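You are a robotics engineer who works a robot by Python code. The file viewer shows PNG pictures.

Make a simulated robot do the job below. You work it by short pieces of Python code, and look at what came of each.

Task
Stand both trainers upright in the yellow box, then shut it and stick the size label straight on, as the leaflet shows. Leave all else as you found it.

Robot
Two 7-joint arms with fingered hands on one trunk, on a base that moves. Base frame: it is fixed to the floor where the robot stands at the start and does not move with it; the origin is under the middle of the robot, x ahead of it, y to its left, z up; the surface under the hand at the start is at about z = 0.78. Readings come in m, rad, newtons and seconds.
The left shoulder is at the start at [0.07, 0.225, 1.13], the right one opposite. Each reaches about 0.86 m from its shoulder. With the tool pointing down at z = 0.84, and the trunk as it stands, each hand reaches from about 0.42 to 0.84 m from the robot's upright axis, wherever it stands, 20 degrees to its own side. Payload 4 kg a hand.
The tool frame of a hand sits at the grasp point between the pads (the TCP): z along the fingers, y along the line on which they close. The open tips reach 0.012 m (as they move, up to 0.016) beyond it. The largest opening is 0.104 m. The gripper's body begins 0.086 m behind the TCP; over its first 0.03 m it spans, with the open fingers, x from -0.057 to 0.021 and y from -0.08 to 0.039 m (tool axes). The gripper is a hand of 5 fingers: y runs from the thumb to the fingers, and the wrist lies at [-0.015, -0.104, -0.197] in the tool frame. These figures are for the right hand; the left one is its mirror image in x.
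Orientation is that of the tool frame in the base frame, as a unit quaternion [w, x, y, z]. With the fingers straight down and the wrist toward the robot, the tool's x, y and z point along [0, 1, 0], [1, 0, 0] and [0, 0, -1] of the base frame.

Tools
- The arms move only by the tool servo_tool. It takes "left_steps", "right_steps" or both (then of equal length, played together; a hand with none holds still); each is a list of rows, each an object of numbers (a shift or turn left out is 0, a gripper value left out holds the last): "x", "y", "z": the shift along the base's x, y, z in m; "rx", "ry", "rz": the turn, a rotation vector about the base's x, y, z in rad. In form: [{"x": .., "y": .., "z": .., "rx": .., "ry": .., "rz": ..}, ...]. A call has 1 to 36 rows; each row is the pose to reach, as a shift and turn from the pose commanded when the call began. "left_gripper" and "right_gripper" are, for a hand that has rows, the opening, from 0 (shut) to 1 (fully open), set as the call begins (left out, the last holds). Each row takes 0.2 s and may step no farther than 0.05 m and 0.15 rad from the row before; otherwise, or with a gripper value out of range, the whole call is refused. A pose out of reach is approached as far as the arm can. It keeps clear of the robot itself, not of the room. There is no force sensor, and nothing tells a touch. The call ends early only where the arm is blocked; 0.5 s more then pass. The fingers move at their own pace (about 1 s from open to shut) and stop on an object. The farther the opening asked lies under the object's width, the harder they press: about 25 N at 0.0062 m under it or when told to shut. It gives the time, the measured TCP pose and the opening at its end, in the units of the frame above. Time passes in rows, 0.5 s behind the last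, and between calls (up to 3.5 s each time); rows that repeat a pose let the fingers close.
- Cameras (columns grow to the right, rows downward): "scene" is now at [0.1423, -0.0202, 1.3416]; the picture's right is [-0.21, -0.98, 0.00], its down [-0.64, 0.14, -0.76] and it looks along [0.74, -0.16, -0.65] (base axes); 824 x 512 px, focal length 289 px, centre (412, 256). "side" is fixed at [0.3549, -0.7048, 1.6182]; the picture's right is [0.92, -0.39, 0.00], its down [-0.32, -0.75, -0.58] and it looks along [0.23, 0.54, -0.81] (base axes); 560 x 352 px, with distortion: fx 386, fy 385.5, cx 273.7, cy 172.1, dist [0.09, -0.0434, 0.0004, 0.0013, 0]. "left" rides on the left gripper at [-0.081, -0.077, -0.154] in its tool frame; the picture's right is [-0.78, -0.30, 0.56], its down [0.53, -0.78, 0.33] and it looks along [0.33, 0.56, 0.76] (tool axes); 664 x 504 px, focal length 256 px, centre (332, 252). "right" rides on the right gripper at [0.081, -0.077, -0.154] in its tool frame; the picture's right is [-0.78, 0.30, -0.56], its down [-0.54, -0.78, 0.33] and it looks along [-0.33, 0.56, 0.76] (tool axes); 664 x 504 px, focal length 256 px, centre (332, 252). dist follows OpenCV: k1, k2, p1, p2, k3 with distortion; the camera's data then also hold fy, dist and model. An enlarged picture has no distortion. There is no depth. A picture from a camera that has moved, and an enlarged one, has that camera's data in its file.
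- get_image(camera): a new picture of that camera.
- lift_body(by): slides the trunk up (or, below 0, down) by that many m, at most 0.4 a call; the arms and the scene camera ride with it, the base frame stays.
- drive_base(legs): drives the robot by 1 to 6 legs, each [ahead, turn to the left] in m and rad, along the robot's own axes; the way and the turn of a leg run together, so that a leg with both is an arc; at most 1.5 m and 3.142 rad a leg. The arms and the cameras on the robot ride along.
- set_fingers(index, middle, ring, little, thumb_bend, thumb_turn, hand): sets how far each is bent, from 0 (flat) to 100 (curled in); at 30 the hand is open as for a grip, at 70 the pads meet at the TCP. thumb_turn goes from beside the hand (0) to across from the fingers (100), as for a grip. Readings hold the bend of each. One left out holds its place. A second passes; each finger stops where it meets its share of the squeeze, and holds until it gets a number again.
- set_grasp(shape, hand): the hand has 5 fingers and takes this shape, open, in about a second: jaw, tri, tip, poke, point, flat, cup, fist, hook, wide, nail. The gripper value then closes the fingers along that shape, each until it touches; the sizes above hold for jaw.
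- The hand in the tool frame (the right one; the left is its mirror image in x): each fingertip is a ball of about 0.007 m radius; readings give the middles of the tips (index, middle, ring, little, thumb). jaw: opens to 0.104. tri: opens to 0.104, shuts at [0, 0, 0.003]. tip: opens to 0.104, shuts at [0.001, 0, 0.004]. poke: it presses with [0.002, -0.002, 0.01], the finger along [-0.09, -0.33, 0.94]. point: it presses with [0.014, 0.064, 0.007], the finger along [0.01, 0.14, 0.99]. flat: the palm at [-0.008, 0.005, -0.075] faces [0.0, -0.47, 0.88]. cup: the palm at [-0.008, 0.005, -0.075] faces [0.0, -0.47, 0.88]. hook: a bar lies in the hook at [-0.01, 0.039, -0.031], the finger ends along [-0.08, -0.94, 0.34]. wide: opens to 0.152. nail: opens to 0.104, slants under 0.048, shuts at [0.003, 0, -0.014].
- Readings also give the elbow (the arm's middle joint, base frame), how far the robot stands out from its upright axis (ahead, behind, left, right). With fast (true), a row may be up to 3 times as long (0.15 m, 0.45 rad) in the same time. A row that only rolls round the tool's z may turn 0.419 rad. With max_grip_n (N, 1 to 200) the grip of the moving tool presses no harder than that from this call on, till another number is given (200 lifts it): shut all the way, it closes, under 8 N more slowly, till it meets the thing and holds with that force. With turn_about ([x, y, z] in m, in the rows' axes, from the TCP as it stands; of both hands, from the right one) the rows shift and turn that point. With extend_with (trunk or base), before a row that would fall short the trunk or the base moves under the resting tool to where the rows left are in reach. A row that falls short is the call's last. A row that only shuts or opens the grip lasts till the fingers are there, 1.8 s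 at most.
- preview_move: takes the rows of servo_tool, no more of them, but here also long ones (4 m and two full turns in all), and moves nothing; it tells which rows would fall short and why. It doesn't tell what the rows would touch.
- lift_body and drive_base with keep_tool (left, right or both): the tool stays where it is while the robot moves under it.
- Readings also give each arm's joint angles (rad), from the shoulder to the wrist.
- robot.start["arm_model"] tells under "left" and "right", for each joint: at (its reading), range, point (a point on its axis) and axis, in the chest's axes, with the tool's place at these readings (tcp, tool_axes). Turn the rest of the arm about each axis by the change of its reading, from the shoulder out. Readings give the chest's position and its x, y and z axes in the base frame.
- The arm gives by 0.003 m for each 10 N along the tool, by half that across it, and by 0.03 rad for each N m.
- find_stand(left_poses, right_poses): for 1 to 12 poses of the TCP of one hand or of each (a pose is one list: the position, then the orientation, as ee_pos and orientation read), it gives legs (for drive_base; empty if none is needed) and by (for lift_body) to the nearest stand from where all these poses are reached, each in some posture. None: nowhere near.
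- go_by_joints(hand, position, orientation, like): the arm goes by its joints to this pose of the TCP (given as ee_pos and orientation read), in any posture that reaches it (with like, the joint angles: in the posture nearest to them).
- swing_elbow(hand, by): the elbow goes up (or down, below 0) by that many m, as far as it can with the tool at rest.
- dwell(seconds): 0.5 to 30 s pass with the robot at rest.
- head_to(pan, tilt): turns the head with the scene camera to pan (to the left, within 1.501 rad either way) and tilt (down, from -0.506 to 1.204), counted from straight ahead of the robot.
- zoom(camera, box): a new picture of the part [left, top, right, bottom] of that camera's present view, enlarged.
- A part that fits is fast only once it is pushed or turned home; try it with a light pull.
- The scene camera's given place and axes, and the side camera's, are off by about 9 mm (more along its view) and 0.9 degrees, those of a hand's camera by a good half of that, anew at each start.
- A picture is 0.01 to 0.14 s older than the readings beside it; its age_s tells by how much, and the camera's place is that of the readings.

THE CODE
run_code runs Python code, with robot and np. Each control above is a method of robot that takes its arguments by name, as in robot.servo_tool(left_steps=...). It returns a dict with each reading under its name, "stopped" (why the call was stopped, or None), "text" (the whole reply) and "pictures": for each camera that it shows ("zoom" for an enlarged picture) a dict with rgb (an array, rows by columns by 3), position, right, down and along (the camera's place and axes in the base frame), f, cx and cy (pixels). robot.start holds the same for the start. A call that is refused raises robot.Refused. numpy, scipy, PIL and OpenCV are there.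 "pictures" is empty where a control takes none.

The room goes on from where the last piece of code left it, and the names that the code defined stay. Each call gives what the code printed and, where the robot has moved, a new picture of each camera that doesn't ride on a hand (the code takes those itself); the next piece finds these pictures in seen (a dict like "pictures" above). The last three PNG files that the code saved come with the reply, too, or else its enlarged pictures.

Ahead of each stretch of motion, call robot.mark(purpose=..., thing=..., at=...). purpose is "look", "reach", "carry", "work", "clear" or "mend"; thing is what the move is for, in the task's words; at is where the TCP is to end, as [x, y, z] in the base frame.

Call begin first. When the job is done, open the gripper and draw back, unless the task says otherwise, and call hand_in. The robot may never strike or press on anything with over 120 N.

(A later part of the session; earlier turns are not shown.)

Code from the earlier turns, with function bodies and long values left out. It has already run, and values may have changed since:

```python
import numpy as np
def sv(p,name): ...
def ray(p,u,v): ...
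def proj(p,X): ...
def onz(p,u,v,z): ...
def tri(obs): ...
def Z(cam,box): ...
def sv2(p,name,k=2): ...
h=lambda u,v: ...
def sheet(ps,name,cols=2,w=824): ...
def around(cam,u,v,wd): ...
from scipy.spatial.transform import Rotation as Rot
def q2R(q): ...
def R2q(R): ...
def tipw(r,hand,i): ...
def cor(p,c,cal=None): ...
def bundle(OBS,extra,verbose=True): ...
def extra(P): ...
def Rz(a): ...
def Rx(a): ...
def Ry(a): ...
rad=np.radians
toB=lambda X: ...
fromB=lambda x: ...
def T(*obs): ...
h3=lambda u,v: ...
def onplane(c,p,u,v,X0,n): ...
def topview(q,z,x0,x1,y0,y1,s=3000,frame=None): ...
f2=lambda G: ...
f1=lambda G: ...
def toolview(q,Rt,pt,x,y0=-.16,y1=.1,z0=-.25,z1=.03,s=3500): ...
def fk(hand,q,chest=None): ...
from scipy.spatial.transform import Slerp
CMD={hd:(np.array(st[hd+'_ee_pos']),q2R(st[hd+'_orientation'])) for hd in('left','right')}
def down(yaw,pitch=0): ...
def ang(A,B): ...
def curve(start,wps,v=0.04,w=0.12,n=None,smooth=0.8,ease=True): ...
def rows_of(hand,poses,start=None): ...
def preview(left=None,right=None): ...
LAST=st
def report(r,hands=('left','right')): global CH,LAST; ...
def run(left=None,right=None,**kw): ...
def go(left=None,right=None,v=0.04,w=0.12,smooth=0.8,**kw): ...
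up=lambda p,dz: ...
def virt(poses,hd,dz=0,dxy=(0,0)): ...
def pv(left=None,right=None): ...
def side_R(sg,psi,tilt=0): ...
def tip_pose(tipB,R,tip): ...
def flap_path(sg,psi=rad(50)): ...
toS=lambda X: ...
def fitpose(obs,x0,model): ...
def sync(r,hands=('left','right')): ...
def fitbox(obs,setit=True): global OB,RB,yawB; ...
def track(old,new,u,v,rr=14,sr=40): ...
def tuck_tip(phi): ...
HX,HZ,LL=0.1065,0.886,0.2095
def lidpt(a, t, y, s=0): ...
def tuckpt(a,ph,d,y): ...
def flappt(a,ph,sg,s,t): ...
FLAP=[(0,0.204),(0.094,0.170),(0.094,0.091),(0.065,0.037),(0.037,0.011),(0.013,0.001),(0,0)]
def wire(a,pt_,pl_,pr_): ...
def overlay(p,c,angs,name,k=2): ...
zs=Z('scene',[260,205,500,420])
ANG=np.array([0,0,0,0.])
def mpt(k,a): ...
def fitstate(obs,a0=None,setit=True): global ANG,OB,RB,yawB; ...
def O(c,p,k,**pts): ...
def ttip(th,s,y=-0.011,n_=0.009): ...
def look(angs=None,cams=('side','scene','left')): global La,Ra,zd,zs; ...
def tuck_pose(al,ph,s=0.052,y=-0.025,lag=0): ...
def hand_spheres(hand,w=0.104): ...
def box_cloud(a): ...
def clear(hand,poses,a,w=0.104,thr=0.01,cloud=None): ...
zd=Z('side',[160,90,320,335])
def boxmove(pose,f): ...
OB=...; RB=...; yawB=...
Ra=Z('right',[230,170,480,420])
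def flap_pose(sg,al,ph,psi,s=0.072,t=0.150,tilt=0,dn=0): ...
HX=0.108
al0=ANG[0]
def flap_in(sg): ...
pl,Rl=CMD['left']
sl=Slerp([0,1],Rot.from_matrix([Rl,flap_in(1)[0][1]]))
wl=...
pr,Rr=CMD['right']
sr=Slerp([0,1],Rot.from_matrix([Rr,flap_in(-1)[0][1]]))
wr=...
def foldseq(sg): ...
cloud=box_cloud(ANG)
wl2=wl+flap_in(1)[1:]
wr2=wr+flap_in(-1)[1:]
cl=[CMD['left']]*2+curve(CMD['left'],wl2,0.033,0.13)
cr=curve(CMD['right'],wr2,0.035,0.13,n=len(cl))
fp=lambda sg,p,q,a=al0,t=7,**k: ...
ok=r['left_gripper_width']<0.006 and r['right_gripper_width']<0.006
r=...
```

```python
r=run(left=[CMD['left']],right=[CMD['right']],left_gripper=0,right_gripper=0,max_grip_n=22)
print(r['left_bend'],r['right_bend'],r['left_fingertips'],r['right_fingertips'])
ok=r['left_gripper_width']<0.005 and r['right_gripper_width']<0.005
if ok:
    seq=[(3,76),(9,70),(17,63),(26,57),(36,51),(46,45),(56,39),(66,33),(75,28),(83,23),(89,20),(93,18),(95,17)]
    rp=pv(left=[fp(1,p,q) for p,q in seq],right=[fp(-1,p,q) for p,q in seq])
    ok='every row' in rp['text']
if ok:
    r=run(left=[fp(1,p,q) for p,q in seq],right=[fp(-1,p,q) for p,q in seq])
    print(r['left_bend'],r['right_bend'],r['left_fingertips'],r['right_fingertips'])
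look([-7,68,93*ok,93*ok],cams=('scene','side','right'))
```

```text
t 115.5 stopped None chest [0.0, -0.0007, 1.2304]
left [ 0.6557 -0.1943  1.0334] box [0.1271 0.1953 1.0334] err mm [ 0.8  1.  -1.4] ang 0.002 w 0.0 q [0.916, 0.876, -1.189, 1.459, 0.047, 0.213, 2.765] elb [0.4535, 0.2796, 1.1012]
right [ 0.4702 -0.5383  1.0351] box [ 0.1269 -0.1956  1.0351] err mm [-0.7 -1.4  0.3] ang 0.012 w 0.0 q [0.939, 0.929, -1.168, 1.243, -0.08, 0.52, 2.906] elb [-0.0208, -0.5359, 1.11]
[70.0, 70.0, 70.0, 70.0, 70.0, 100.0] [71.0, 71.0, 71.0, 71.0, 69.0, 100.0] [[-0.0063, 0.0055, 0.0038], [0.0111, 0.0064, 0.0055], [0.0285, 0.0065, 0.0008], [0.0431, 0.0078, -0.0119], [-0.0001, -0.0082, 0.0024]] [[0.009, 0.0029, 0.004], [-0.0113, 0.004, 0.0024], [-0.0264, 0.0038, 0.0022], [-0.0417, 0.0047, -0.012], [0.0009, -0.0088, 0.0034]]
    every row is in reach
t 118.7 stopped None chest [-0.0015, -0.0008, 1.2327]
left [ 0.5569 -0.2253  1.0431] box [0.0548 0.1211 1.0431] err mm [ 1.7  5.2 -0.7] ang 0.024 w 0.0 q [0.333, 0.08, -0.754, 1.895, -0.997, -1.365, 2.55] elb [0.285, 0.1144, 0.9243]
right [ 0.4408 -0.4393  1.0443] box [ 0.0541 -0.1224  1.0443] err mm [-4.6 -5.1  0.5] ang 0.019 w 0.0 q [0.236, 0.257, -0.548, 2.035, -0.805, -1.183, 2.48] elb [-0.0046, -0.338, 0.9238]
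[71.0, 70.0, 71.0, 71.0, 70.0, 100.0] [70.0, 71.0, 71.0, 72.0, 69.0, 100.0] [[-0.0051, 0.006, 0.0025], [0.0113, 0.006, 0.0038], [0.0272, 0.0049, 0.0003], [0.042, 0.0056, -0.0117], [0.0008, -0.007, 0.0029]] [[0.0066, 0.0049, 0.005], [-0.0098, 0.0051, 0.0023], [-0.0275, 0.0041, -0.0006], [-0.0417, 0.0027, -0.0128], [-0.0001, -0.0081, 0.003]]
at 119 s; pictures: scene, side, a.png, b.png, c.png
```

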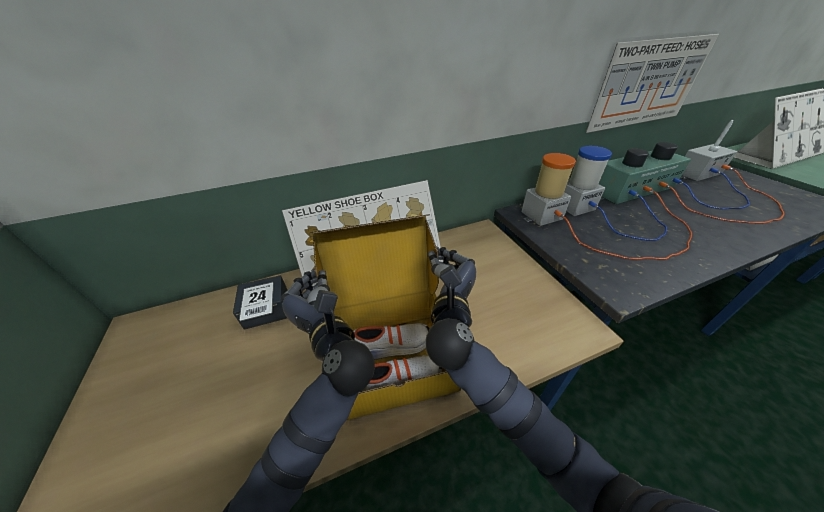

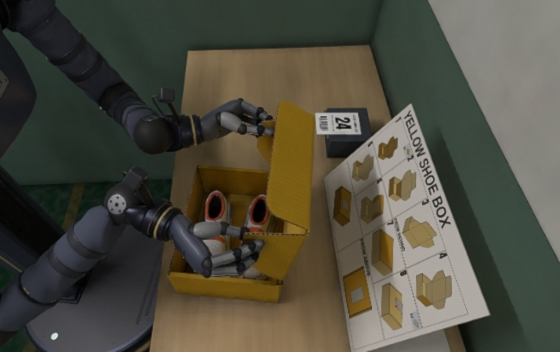

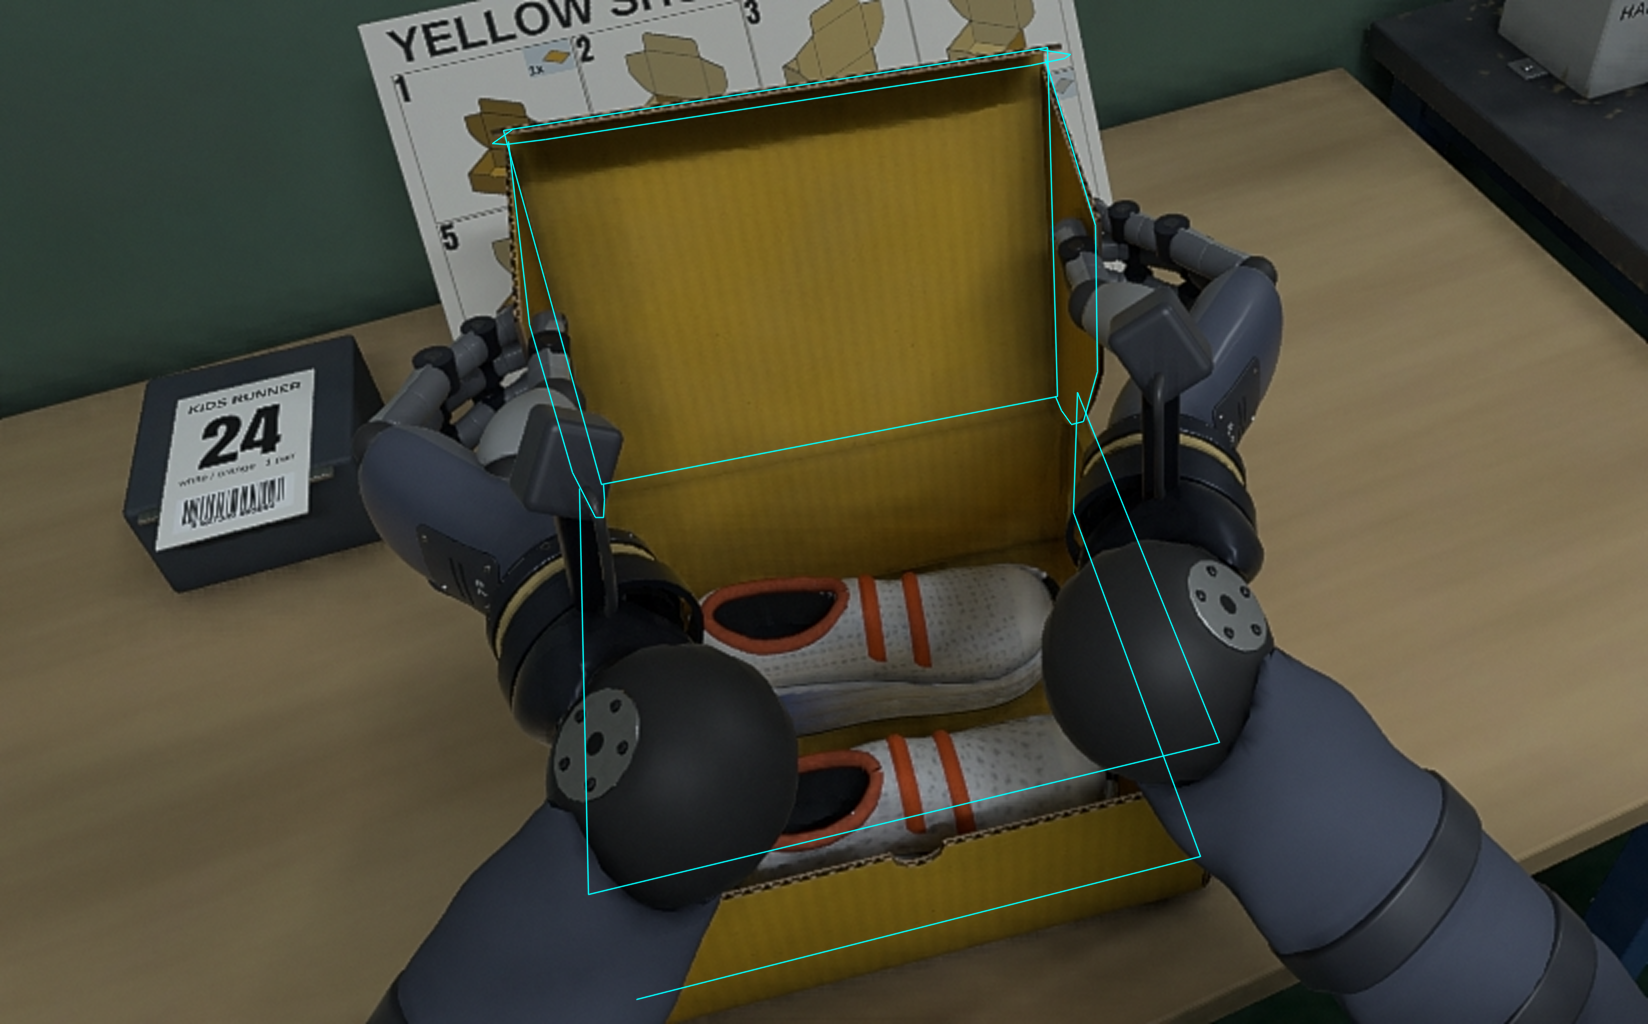

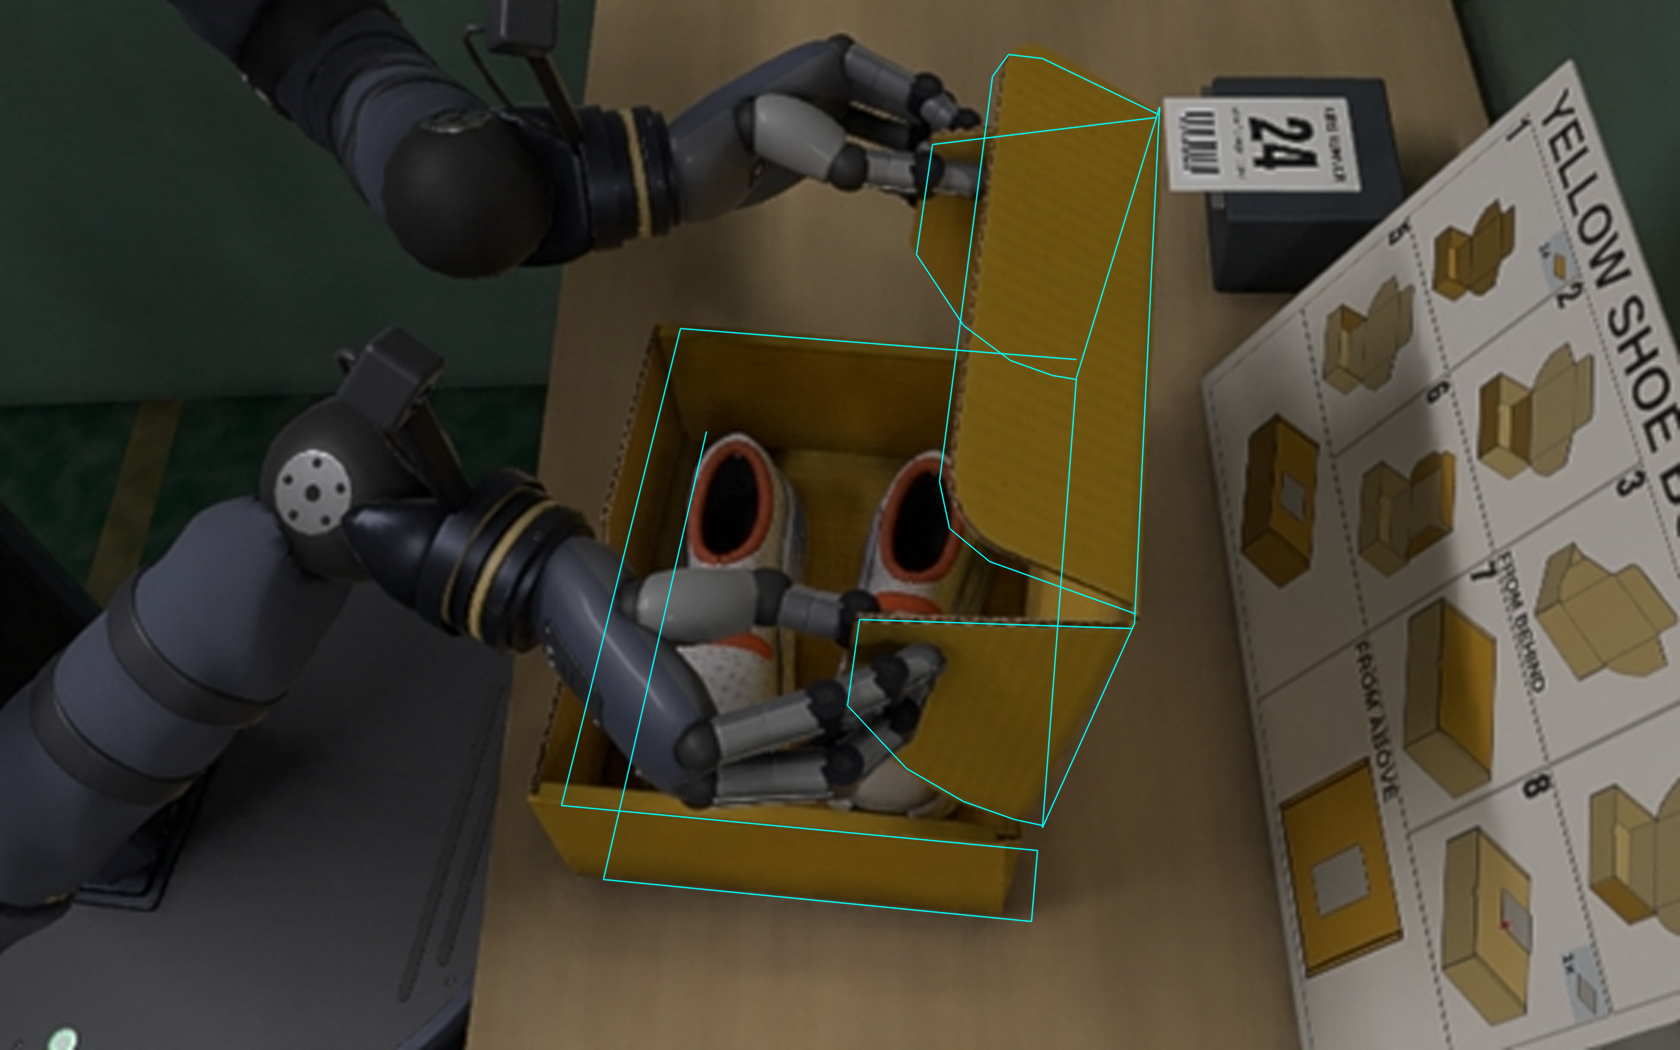

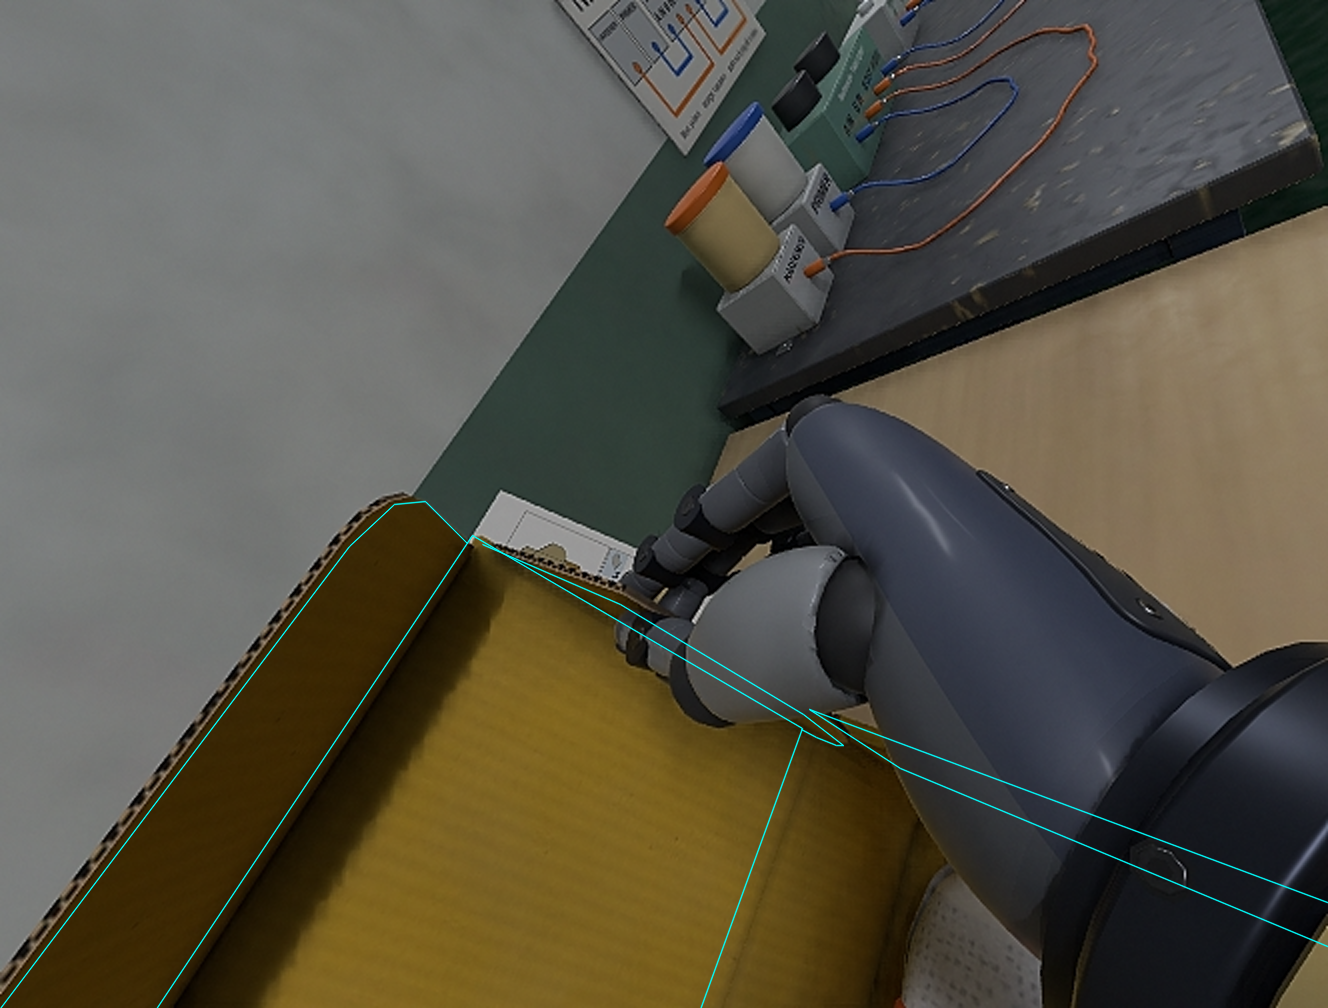

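```python
import inspect
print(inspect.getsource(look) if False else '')
print(OB, np.degrees(yawB), ANG, al0)
look([-11,66,89,89])
print(CMD)
print({k:LAST[k] for k in LAST if k not in ('text','pictures')})
```

```text
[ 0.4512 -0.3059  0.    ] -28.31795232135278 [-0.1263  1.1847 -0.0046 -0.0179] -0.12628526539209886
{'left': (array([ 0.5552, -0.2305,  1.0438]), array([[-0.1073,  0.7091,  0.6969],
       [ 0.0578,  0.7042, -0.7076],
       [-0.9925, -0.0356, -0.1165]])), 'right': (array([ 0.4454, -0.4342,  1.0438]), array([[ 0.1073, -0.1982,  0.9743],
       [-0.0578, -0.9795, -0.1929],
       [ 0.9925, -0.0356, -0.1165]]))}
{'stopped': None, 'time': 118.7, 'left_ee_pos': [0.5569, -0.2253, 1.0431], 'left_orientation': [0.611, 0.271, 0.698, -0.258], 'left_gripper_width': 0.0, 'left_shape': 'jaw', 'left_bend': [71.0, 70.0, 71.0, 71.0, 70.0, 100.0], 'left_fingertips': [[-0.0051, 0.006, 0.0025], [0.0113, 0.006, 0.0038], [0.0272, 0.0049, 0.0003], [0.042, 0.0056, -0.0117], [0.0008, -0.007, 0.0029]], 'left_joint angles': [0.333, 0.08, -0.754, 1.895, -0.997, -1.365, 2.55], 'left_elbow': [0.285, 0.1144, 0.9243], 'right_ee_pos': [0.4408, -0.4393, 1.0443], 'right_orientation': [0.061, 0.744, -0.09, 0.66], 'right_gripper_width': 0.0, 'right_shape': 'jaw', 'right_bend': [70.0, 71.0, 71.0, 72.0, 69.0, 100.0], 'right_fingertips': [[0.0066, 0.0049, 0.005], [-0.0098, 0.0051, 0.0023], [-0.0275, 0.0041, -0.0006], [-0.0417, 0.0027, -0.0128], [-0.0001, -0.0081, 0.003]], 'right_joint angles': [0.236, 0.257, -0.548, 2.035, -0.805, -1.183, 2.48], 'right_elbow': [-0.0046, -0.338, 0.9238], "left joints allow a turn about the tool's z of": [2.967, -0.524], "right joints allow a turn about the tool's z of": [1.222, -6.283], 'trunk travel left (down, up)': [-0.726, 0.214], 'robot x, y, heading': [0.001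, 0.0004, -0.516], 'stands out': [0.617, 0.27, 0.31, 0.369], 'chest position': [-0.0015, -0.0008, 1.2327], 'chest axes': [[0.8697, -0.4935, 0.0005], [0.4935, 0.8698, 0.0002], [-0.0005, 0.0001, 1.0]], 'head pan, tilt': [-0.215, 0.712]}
at 119 s; pictures: a.png, b.png, c.png
```

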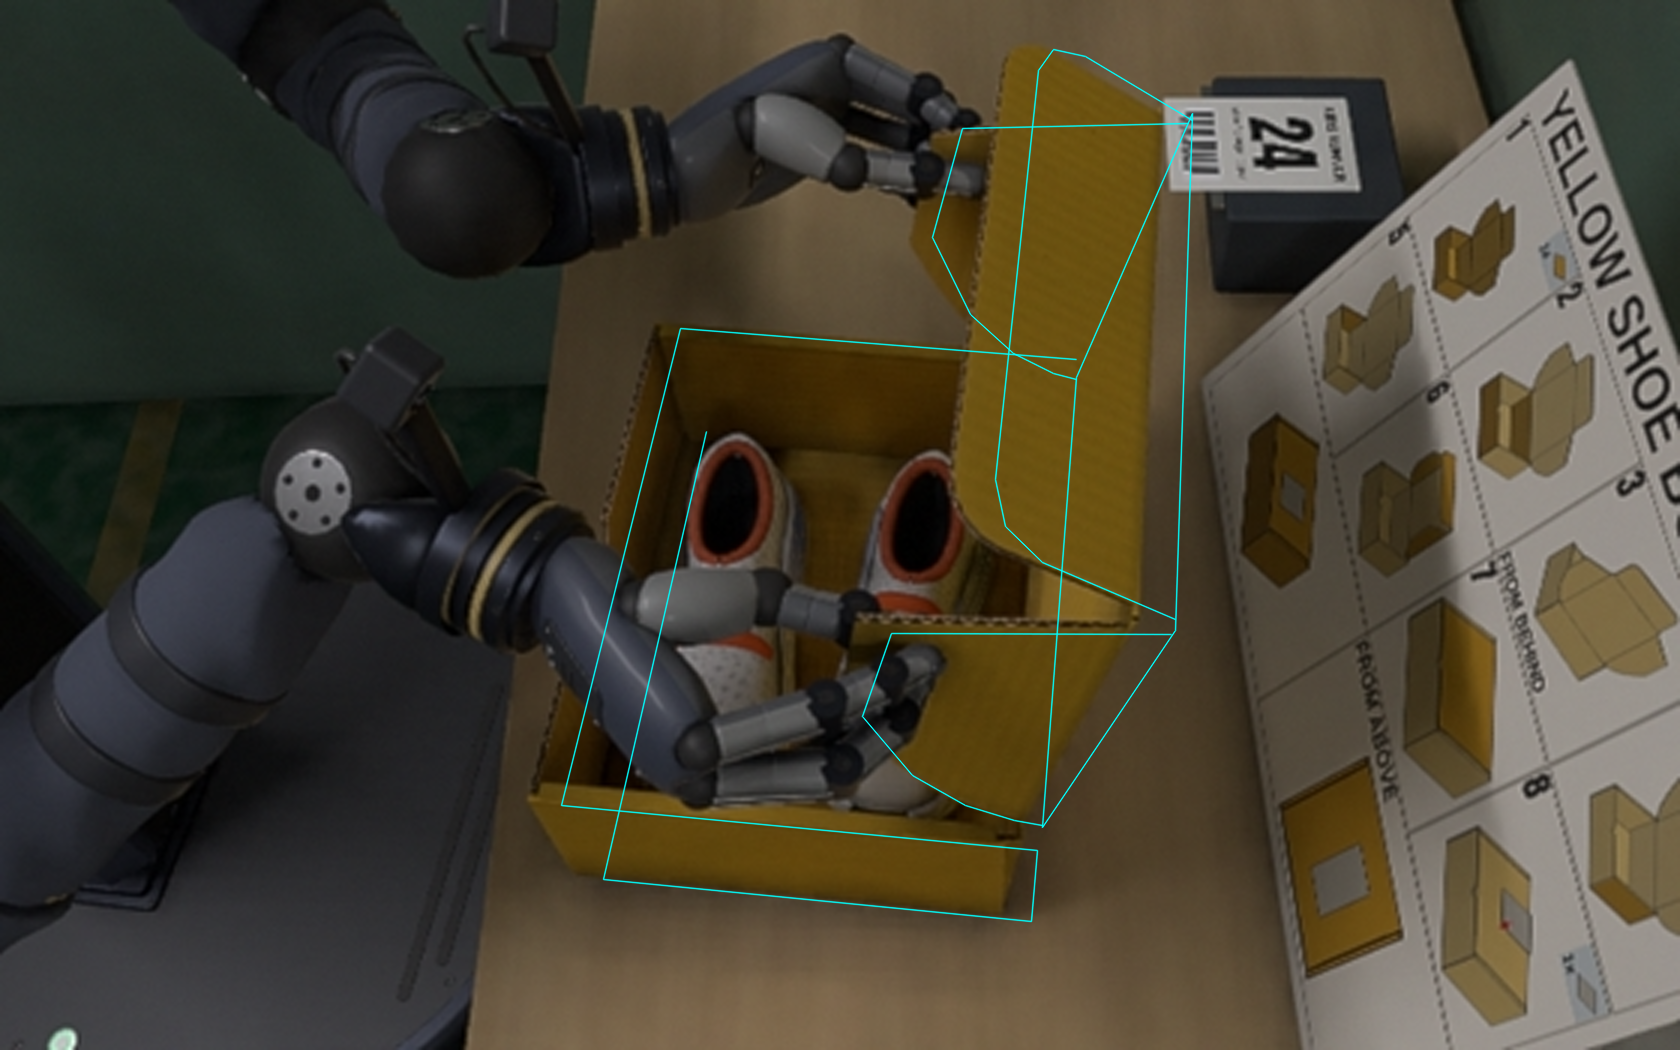

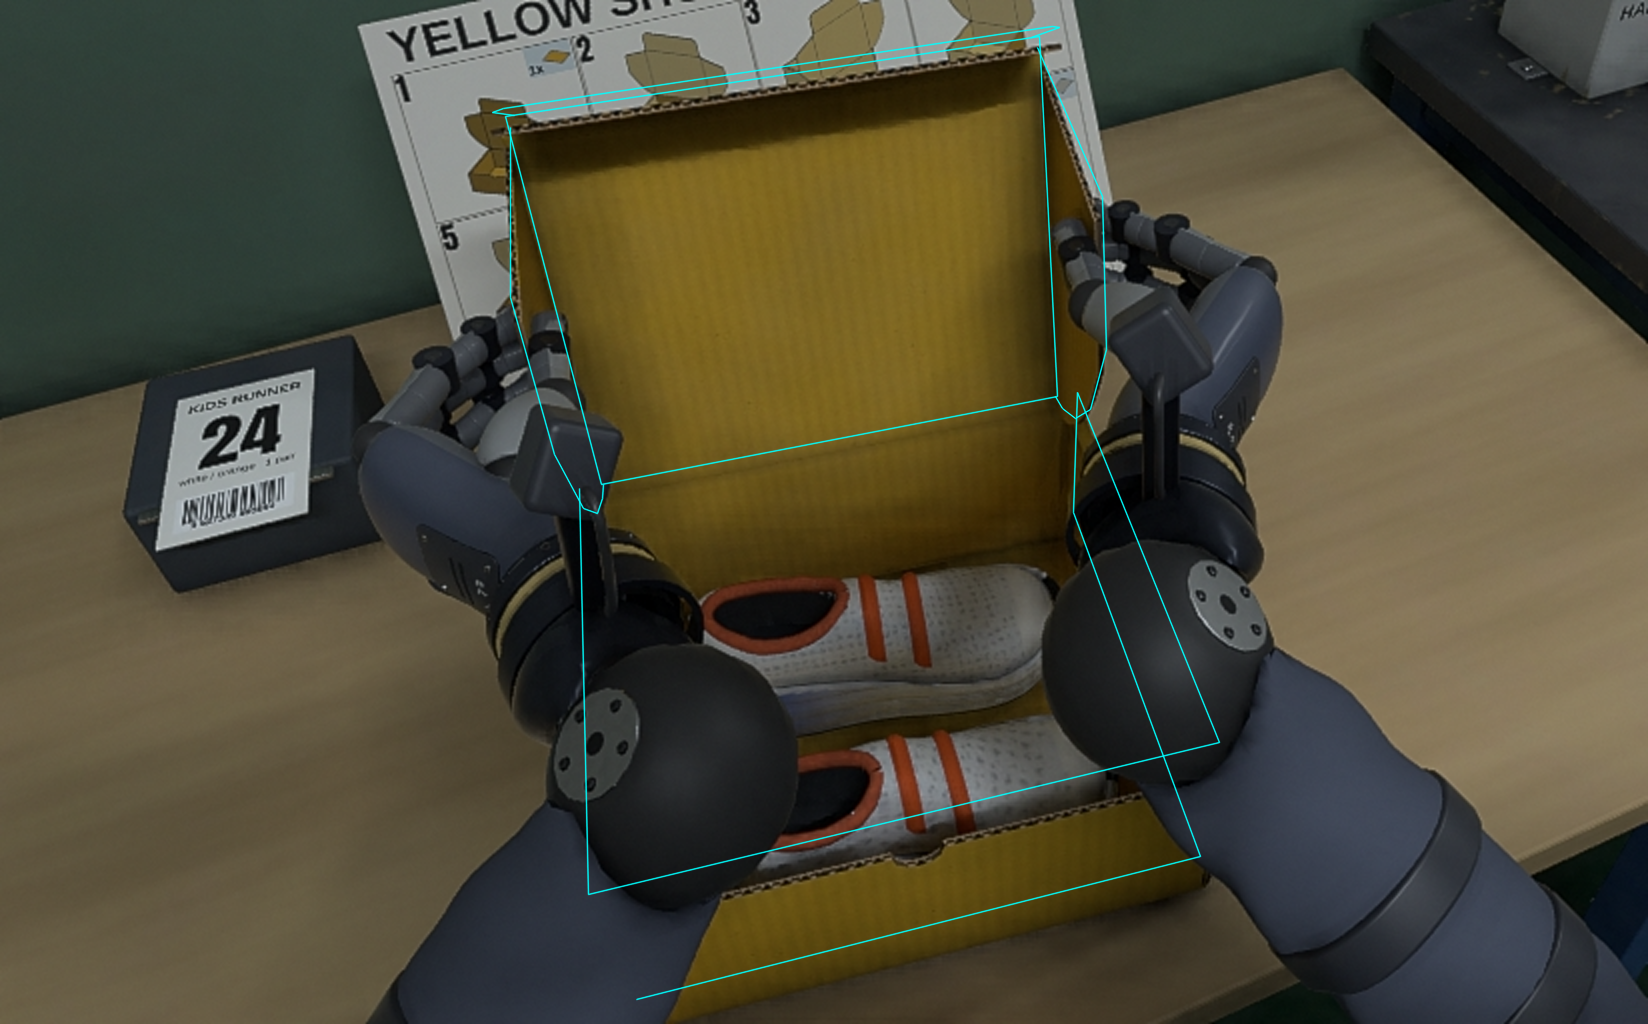

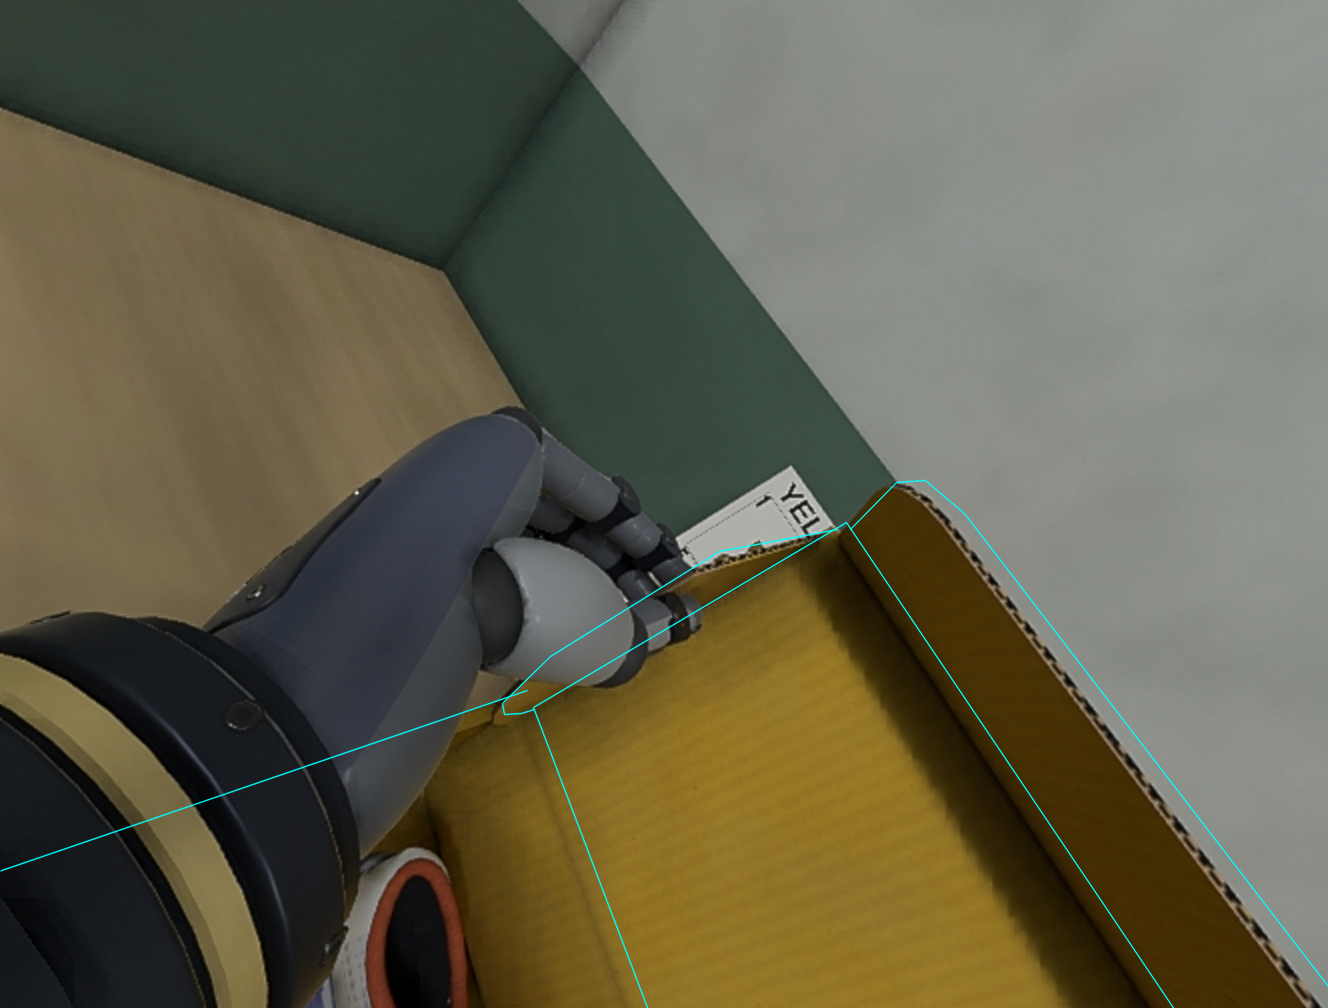

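```python
obs=O('side',zd,3,FRo=(529,797),FRB=(574,873),FLo=(657,324),BRo=(1020,838),lidR=(1137,616),fRt=(857,619),fLt=(933,137))+O('scene',zs,2,FRB=(1208,884))
print(fitstate(obs,[-10,66,89,89]))
print(OB,np.degrees(yawB),np.degrees(ANG))
look(list(np.degrees(ANG)))
for hnd in ('left','right'):
    print(hnd,toB(np.array(LAST[hnd+'_ee_pos'])),toB(CMD[hnd][0]))
```

```text
res [-1.1  0.  -1.9  0.   1.   0.6  7.1 -0.4 -0.4 -1.7  0.1  0.   0.6  0.   1.   0.2]
shift [-0.0143  0.0023  0.    ] OB [ 0.4397 -0.2972] yaw -28.29 lid,tuck,L,R [-11.4  66.   94.5  90.1]
None
[ 0.4397 -0.2972  0.    ] -28.291632737970836 [-11.3895  66.      94.4943  90.1216]
left [0.0691 0.1188 1.0431] [0.0701 0.1134 1.0438]
right [ 0.0683 -0.1246  1.0443] [ 0.07   -0.118   1.0438]
at 119 s; pictures: a.png, b.png, c.png
```

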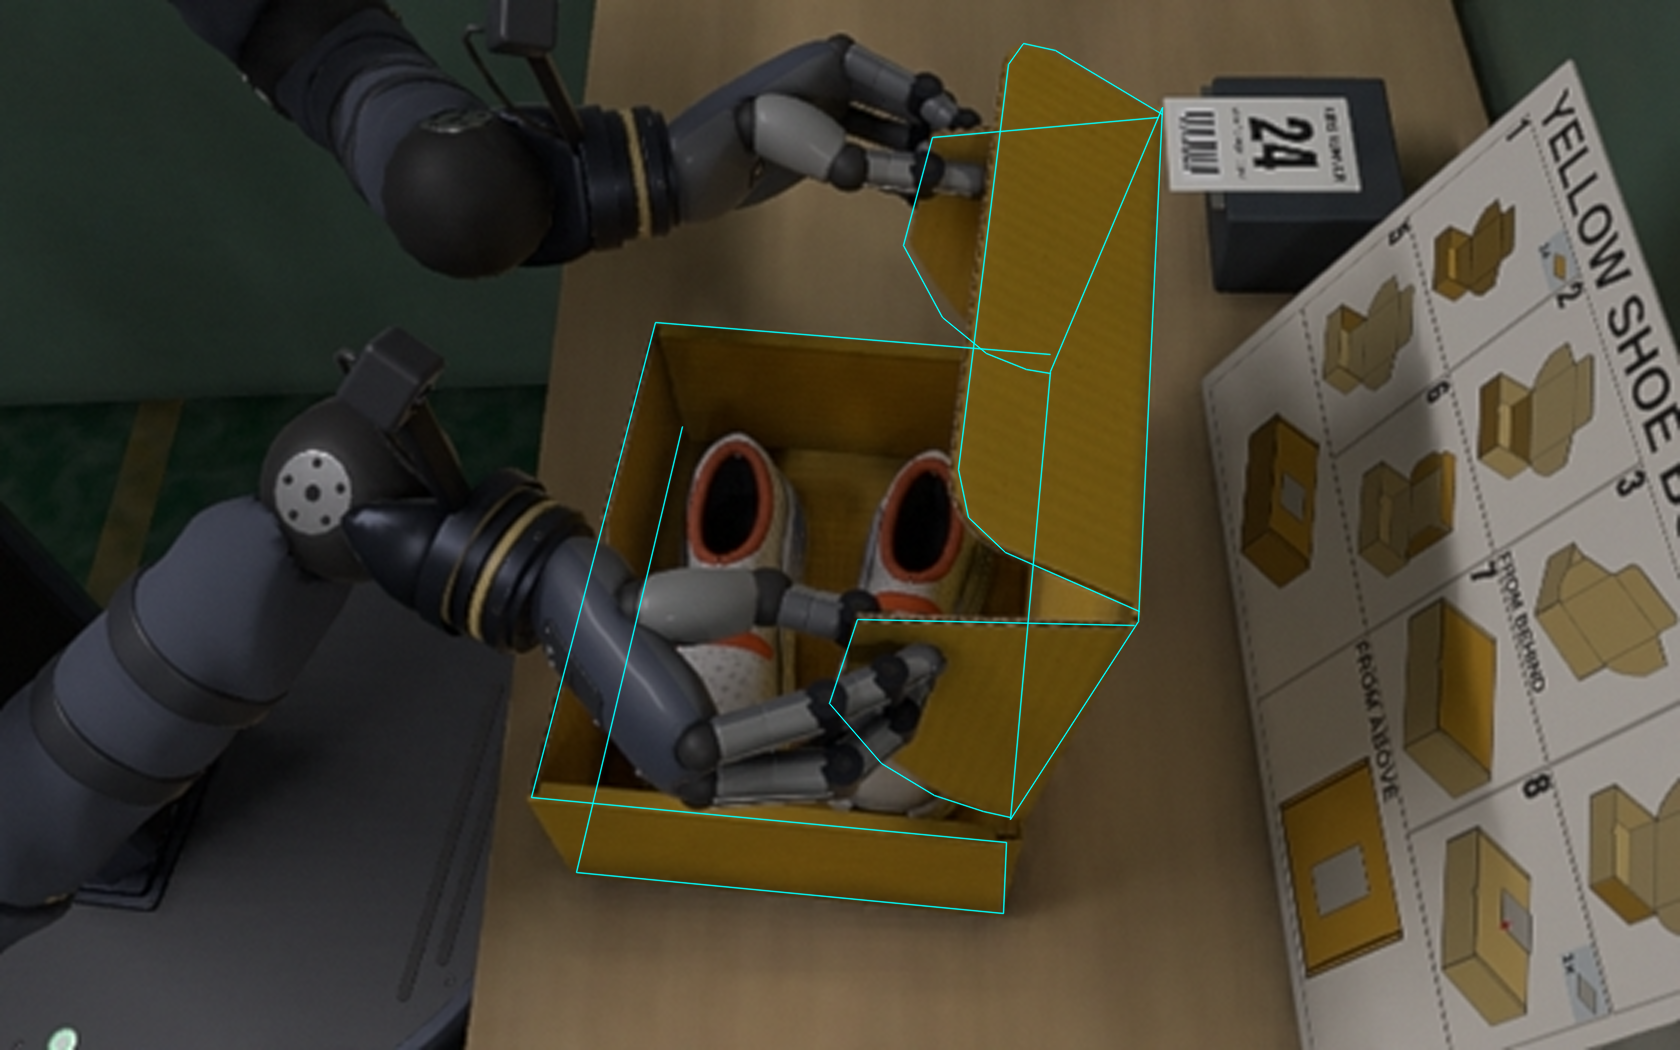

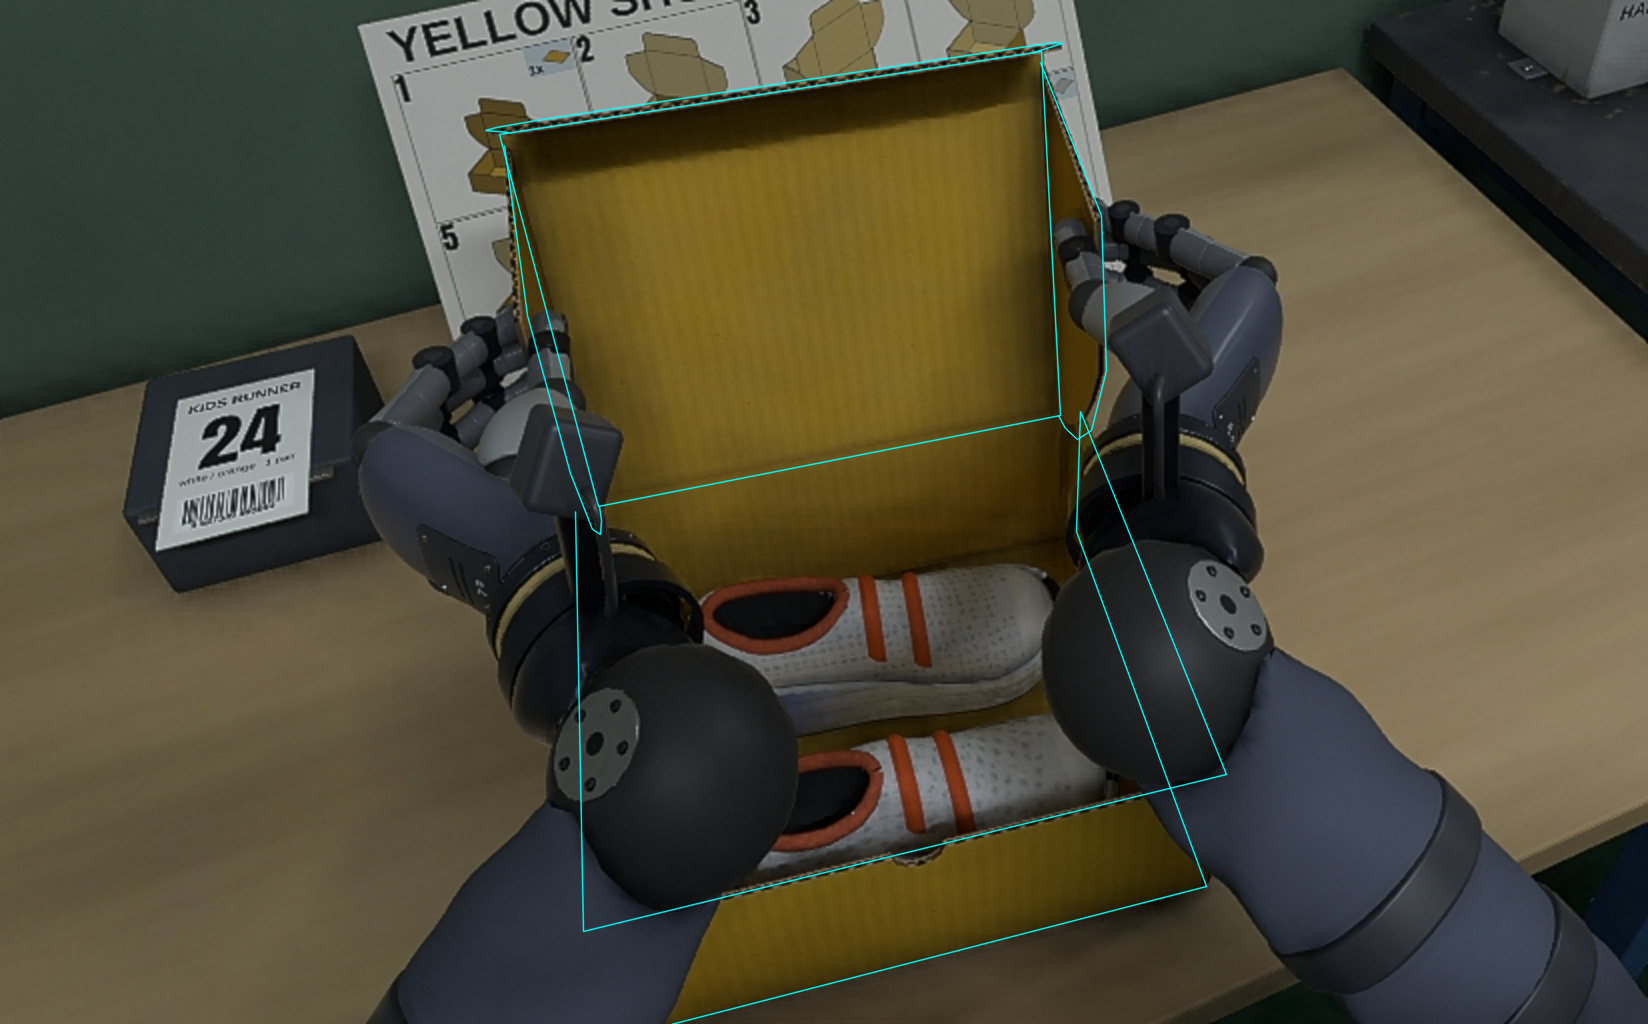

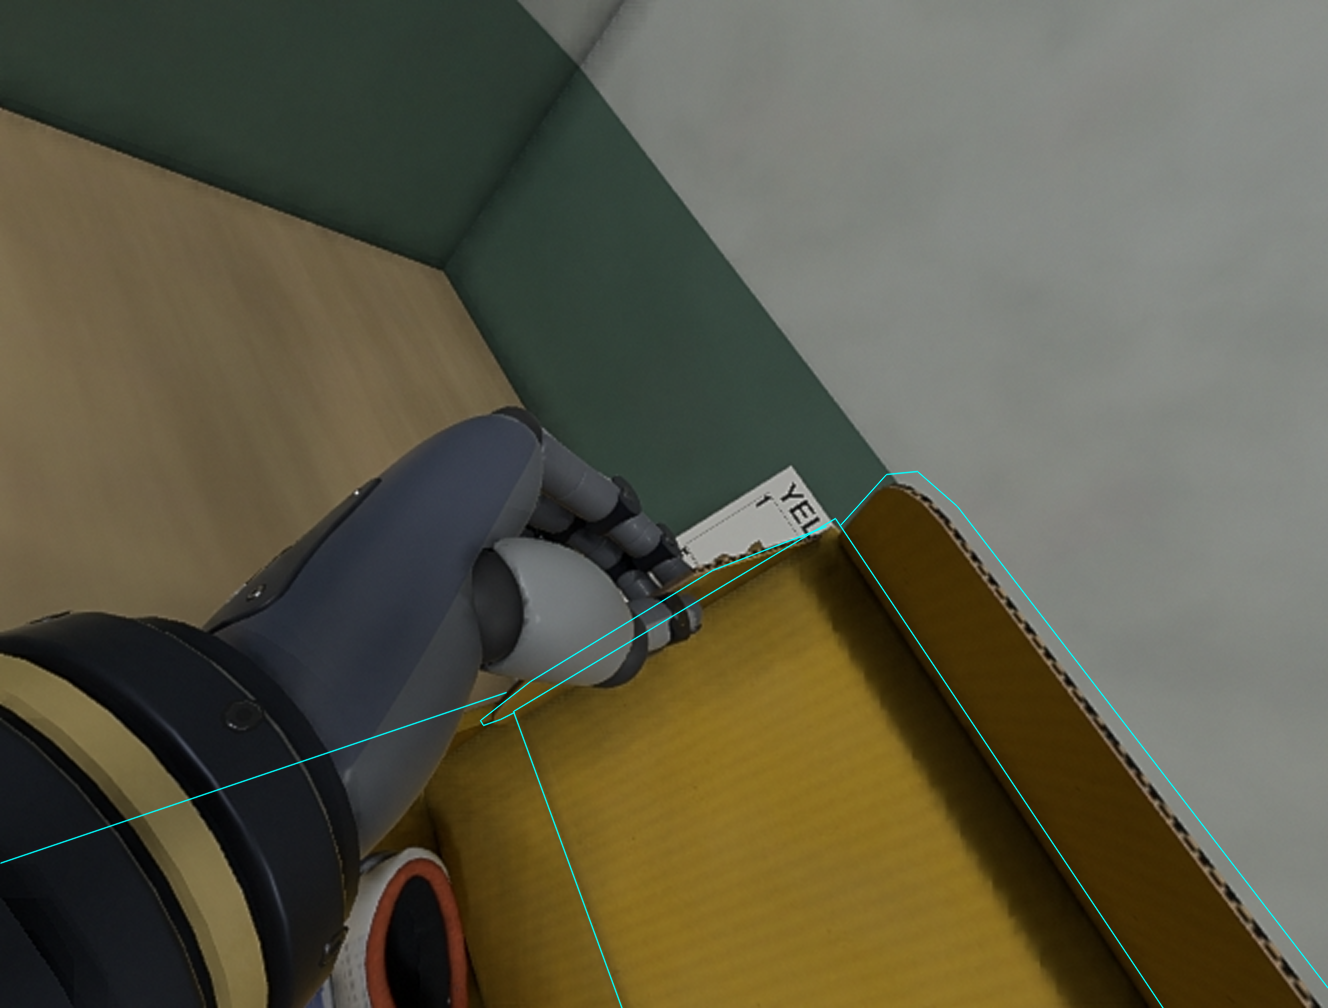

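```python
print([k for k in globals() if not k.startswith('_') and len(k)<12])
import dis
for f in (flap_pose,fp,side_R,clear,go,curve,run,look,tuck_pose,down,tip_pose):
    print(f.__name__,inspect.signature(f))
try:
    print(FLAP)
except Exception as e: print(e)
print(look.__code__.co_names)
print(HX,HZ if 'HZ' in globals() else None,LL)
for hnd in ('left','right'):
    p=toB(np.array(LAST[hnd+'_ee_pos'])); a=ANG[0]
    d=np.array([p[0]-HX,p[2]-0.886]); t=d@np.array([-np.sin(a),np.cos(a)]); s=d@np.array([-np.cos(a),-np.sin(a)])
    print(hnd,'s,t',s,t)
    for i in range(5): print('  tip',i,toB(tipw(LAST,hnd,i)))
```

```text
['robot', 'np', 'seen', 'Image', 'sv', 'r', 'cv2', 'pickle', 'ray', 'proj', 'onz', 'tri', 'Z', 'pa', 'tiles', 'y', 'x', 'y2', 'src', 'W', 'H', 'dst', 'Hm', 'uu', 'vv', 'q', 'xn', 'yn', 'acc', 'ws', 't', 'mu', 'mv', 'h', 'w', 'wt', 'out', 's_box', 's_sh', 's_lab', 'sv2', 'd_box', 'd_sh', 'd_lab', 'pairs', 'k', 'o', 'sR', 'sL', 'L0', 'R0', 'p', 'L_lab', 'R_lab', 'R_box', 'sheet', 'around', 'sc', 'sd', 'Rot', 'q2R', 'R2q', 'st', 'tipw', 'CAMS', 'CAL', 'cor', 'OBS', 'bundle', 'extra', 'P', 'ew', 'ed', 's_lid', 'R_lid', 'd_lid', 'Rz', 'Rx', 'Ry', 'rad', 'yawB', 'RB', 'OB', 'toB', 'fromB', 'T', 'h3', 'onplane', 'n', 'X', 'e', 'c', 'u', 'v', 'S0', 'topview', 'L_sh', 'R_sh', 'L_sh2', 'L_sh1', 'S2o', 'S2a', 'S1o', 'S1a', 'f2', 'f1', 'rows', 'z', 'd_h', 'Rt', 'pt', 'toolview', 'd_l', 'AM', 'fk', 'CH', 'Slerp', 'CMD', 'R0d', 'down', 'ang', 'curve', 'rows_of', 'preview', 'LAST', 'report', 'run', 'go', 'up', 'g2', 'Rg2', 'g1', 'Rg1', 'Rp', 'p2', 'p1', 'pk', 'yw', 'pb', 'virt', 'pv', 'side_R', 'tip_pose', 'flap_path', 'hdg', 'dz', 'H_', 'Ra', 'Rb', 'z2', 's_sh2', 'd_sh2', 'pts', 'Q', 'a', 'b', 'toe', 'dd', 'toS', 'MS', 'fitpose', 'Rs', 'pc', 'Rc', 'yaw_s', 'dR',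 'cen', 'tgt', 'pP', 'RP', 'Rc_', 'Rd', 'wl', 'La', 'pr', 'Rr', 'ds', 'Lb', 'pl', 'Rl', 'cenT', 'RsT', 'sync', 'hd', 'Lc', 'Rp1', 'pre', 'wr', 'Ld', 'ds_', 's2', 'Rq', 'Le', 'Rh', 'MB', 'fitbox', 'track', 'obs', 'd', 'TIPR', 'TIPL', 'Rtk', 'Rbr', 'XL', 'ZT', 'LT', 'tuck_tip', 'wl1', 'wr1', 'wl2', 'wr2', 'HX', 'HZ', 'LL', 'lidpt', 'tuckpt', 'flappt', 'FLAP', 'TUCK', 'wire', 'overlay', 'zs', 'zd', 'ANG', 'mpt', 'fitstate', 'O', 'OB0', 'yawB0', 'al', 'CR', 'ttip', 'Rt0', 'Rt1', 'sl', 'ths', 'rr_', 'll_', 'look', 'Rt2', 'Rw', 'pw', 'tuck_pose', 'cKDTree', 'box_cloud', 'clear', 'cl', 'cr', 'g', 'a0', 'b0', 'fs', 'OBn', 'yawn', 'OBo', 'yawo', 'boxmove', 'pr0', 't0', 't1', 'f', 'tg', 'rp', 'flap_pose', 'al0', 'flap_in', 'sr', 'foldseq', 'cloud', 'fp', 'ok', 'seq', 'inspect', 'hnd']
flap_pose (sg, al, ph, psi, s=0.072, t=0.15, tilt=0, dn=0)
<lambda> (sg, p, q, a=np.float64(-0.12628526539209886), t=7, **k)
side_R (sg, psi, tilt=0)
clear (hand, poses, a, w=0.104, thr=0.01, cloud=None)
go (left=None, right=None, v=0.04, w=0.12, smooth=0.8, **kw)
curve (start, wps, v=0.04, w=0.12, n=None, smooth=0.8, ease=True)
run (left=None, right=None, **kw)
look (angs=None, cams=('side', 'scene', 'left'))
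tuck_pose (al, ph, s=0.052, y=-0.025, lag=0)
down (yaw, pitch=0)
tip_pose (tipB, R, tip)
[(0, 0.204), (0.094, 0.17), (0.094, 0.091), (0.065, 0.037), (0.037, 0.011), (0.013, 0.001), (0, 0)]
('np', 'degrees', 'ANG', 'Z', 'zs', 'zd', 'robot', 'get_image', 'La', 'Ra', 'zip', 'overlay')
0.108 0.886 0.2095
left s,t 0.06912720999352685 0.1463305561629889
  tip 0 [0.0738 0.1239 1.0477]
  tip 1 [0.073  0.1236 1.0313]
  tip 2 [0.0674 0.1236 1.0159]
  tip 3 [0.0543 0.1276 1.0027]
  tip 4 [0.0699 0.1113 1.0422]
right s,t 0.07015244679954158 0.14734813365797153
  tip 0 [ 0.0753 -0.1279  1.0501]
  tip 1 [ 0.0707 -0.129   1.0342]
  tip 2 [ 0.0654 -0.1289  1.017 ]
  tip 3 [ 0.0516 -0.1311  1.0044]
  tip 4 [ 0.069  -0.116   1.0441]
at 119 s; pictures: none, as the robot has not moved
```

```python
for sg,hn in ((1,'left'),(-1,'right')):
    R=side_R(sg,rad(17),rad(7)); print(np.degrees(ang(R,CMD[hn][1])), np.degrees(ang(RB@R,CMD[hn][1])))
print(RB.T@CMD['left'][1]); print(RB.T@side_R(1,rad(17),rad(18)))
def arc(sg,a,y,tilt,s=0.0695,t=0.147,psi=17):
    a=rad(a)
    p=np.array([HX-t*np.sin(a)-s*np.cos(a),sg*y,HZ+t*np.cos(a)-s*np.sin(a)])
    return (fromB(p),side_R(sg,rad(psi),rad(tilt)))
print(toB(arc(1,-11.4,0.1134,7)[0]))
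wl=[arc(1,a,0.107,7+11*(a+11)/56) for a in (-8,0,10,20,30,38,45)]
wr=[arc(-1,a,0.107,7+11*(a+11)/56) for a in (-8,0,10,20,30,38,45)]
print(pv(wl,wr)['text'][:600])
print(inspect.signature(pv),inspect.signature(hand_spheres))
```

```text
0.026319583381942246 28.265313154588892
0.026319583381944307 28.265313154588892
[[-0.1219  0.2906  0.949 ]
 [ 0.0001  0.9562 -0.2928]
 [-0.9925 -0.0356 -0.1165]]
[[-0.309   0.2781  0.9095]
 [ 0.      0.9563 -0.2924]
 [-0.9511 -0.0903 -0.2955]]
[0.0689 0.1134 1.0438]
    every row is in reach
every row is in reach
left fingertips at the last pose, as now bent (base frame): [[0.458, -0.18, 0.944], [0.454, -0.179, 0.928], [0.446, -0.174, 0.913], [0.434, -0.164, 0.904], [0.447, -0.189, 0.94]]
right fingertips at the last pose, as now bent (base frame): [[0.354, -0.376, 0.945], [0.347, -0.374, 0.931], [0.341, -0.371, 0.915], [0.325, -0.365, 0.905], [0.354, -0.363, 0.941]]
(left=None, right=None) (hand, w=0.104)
at 119 s; pictures: scene, side
```

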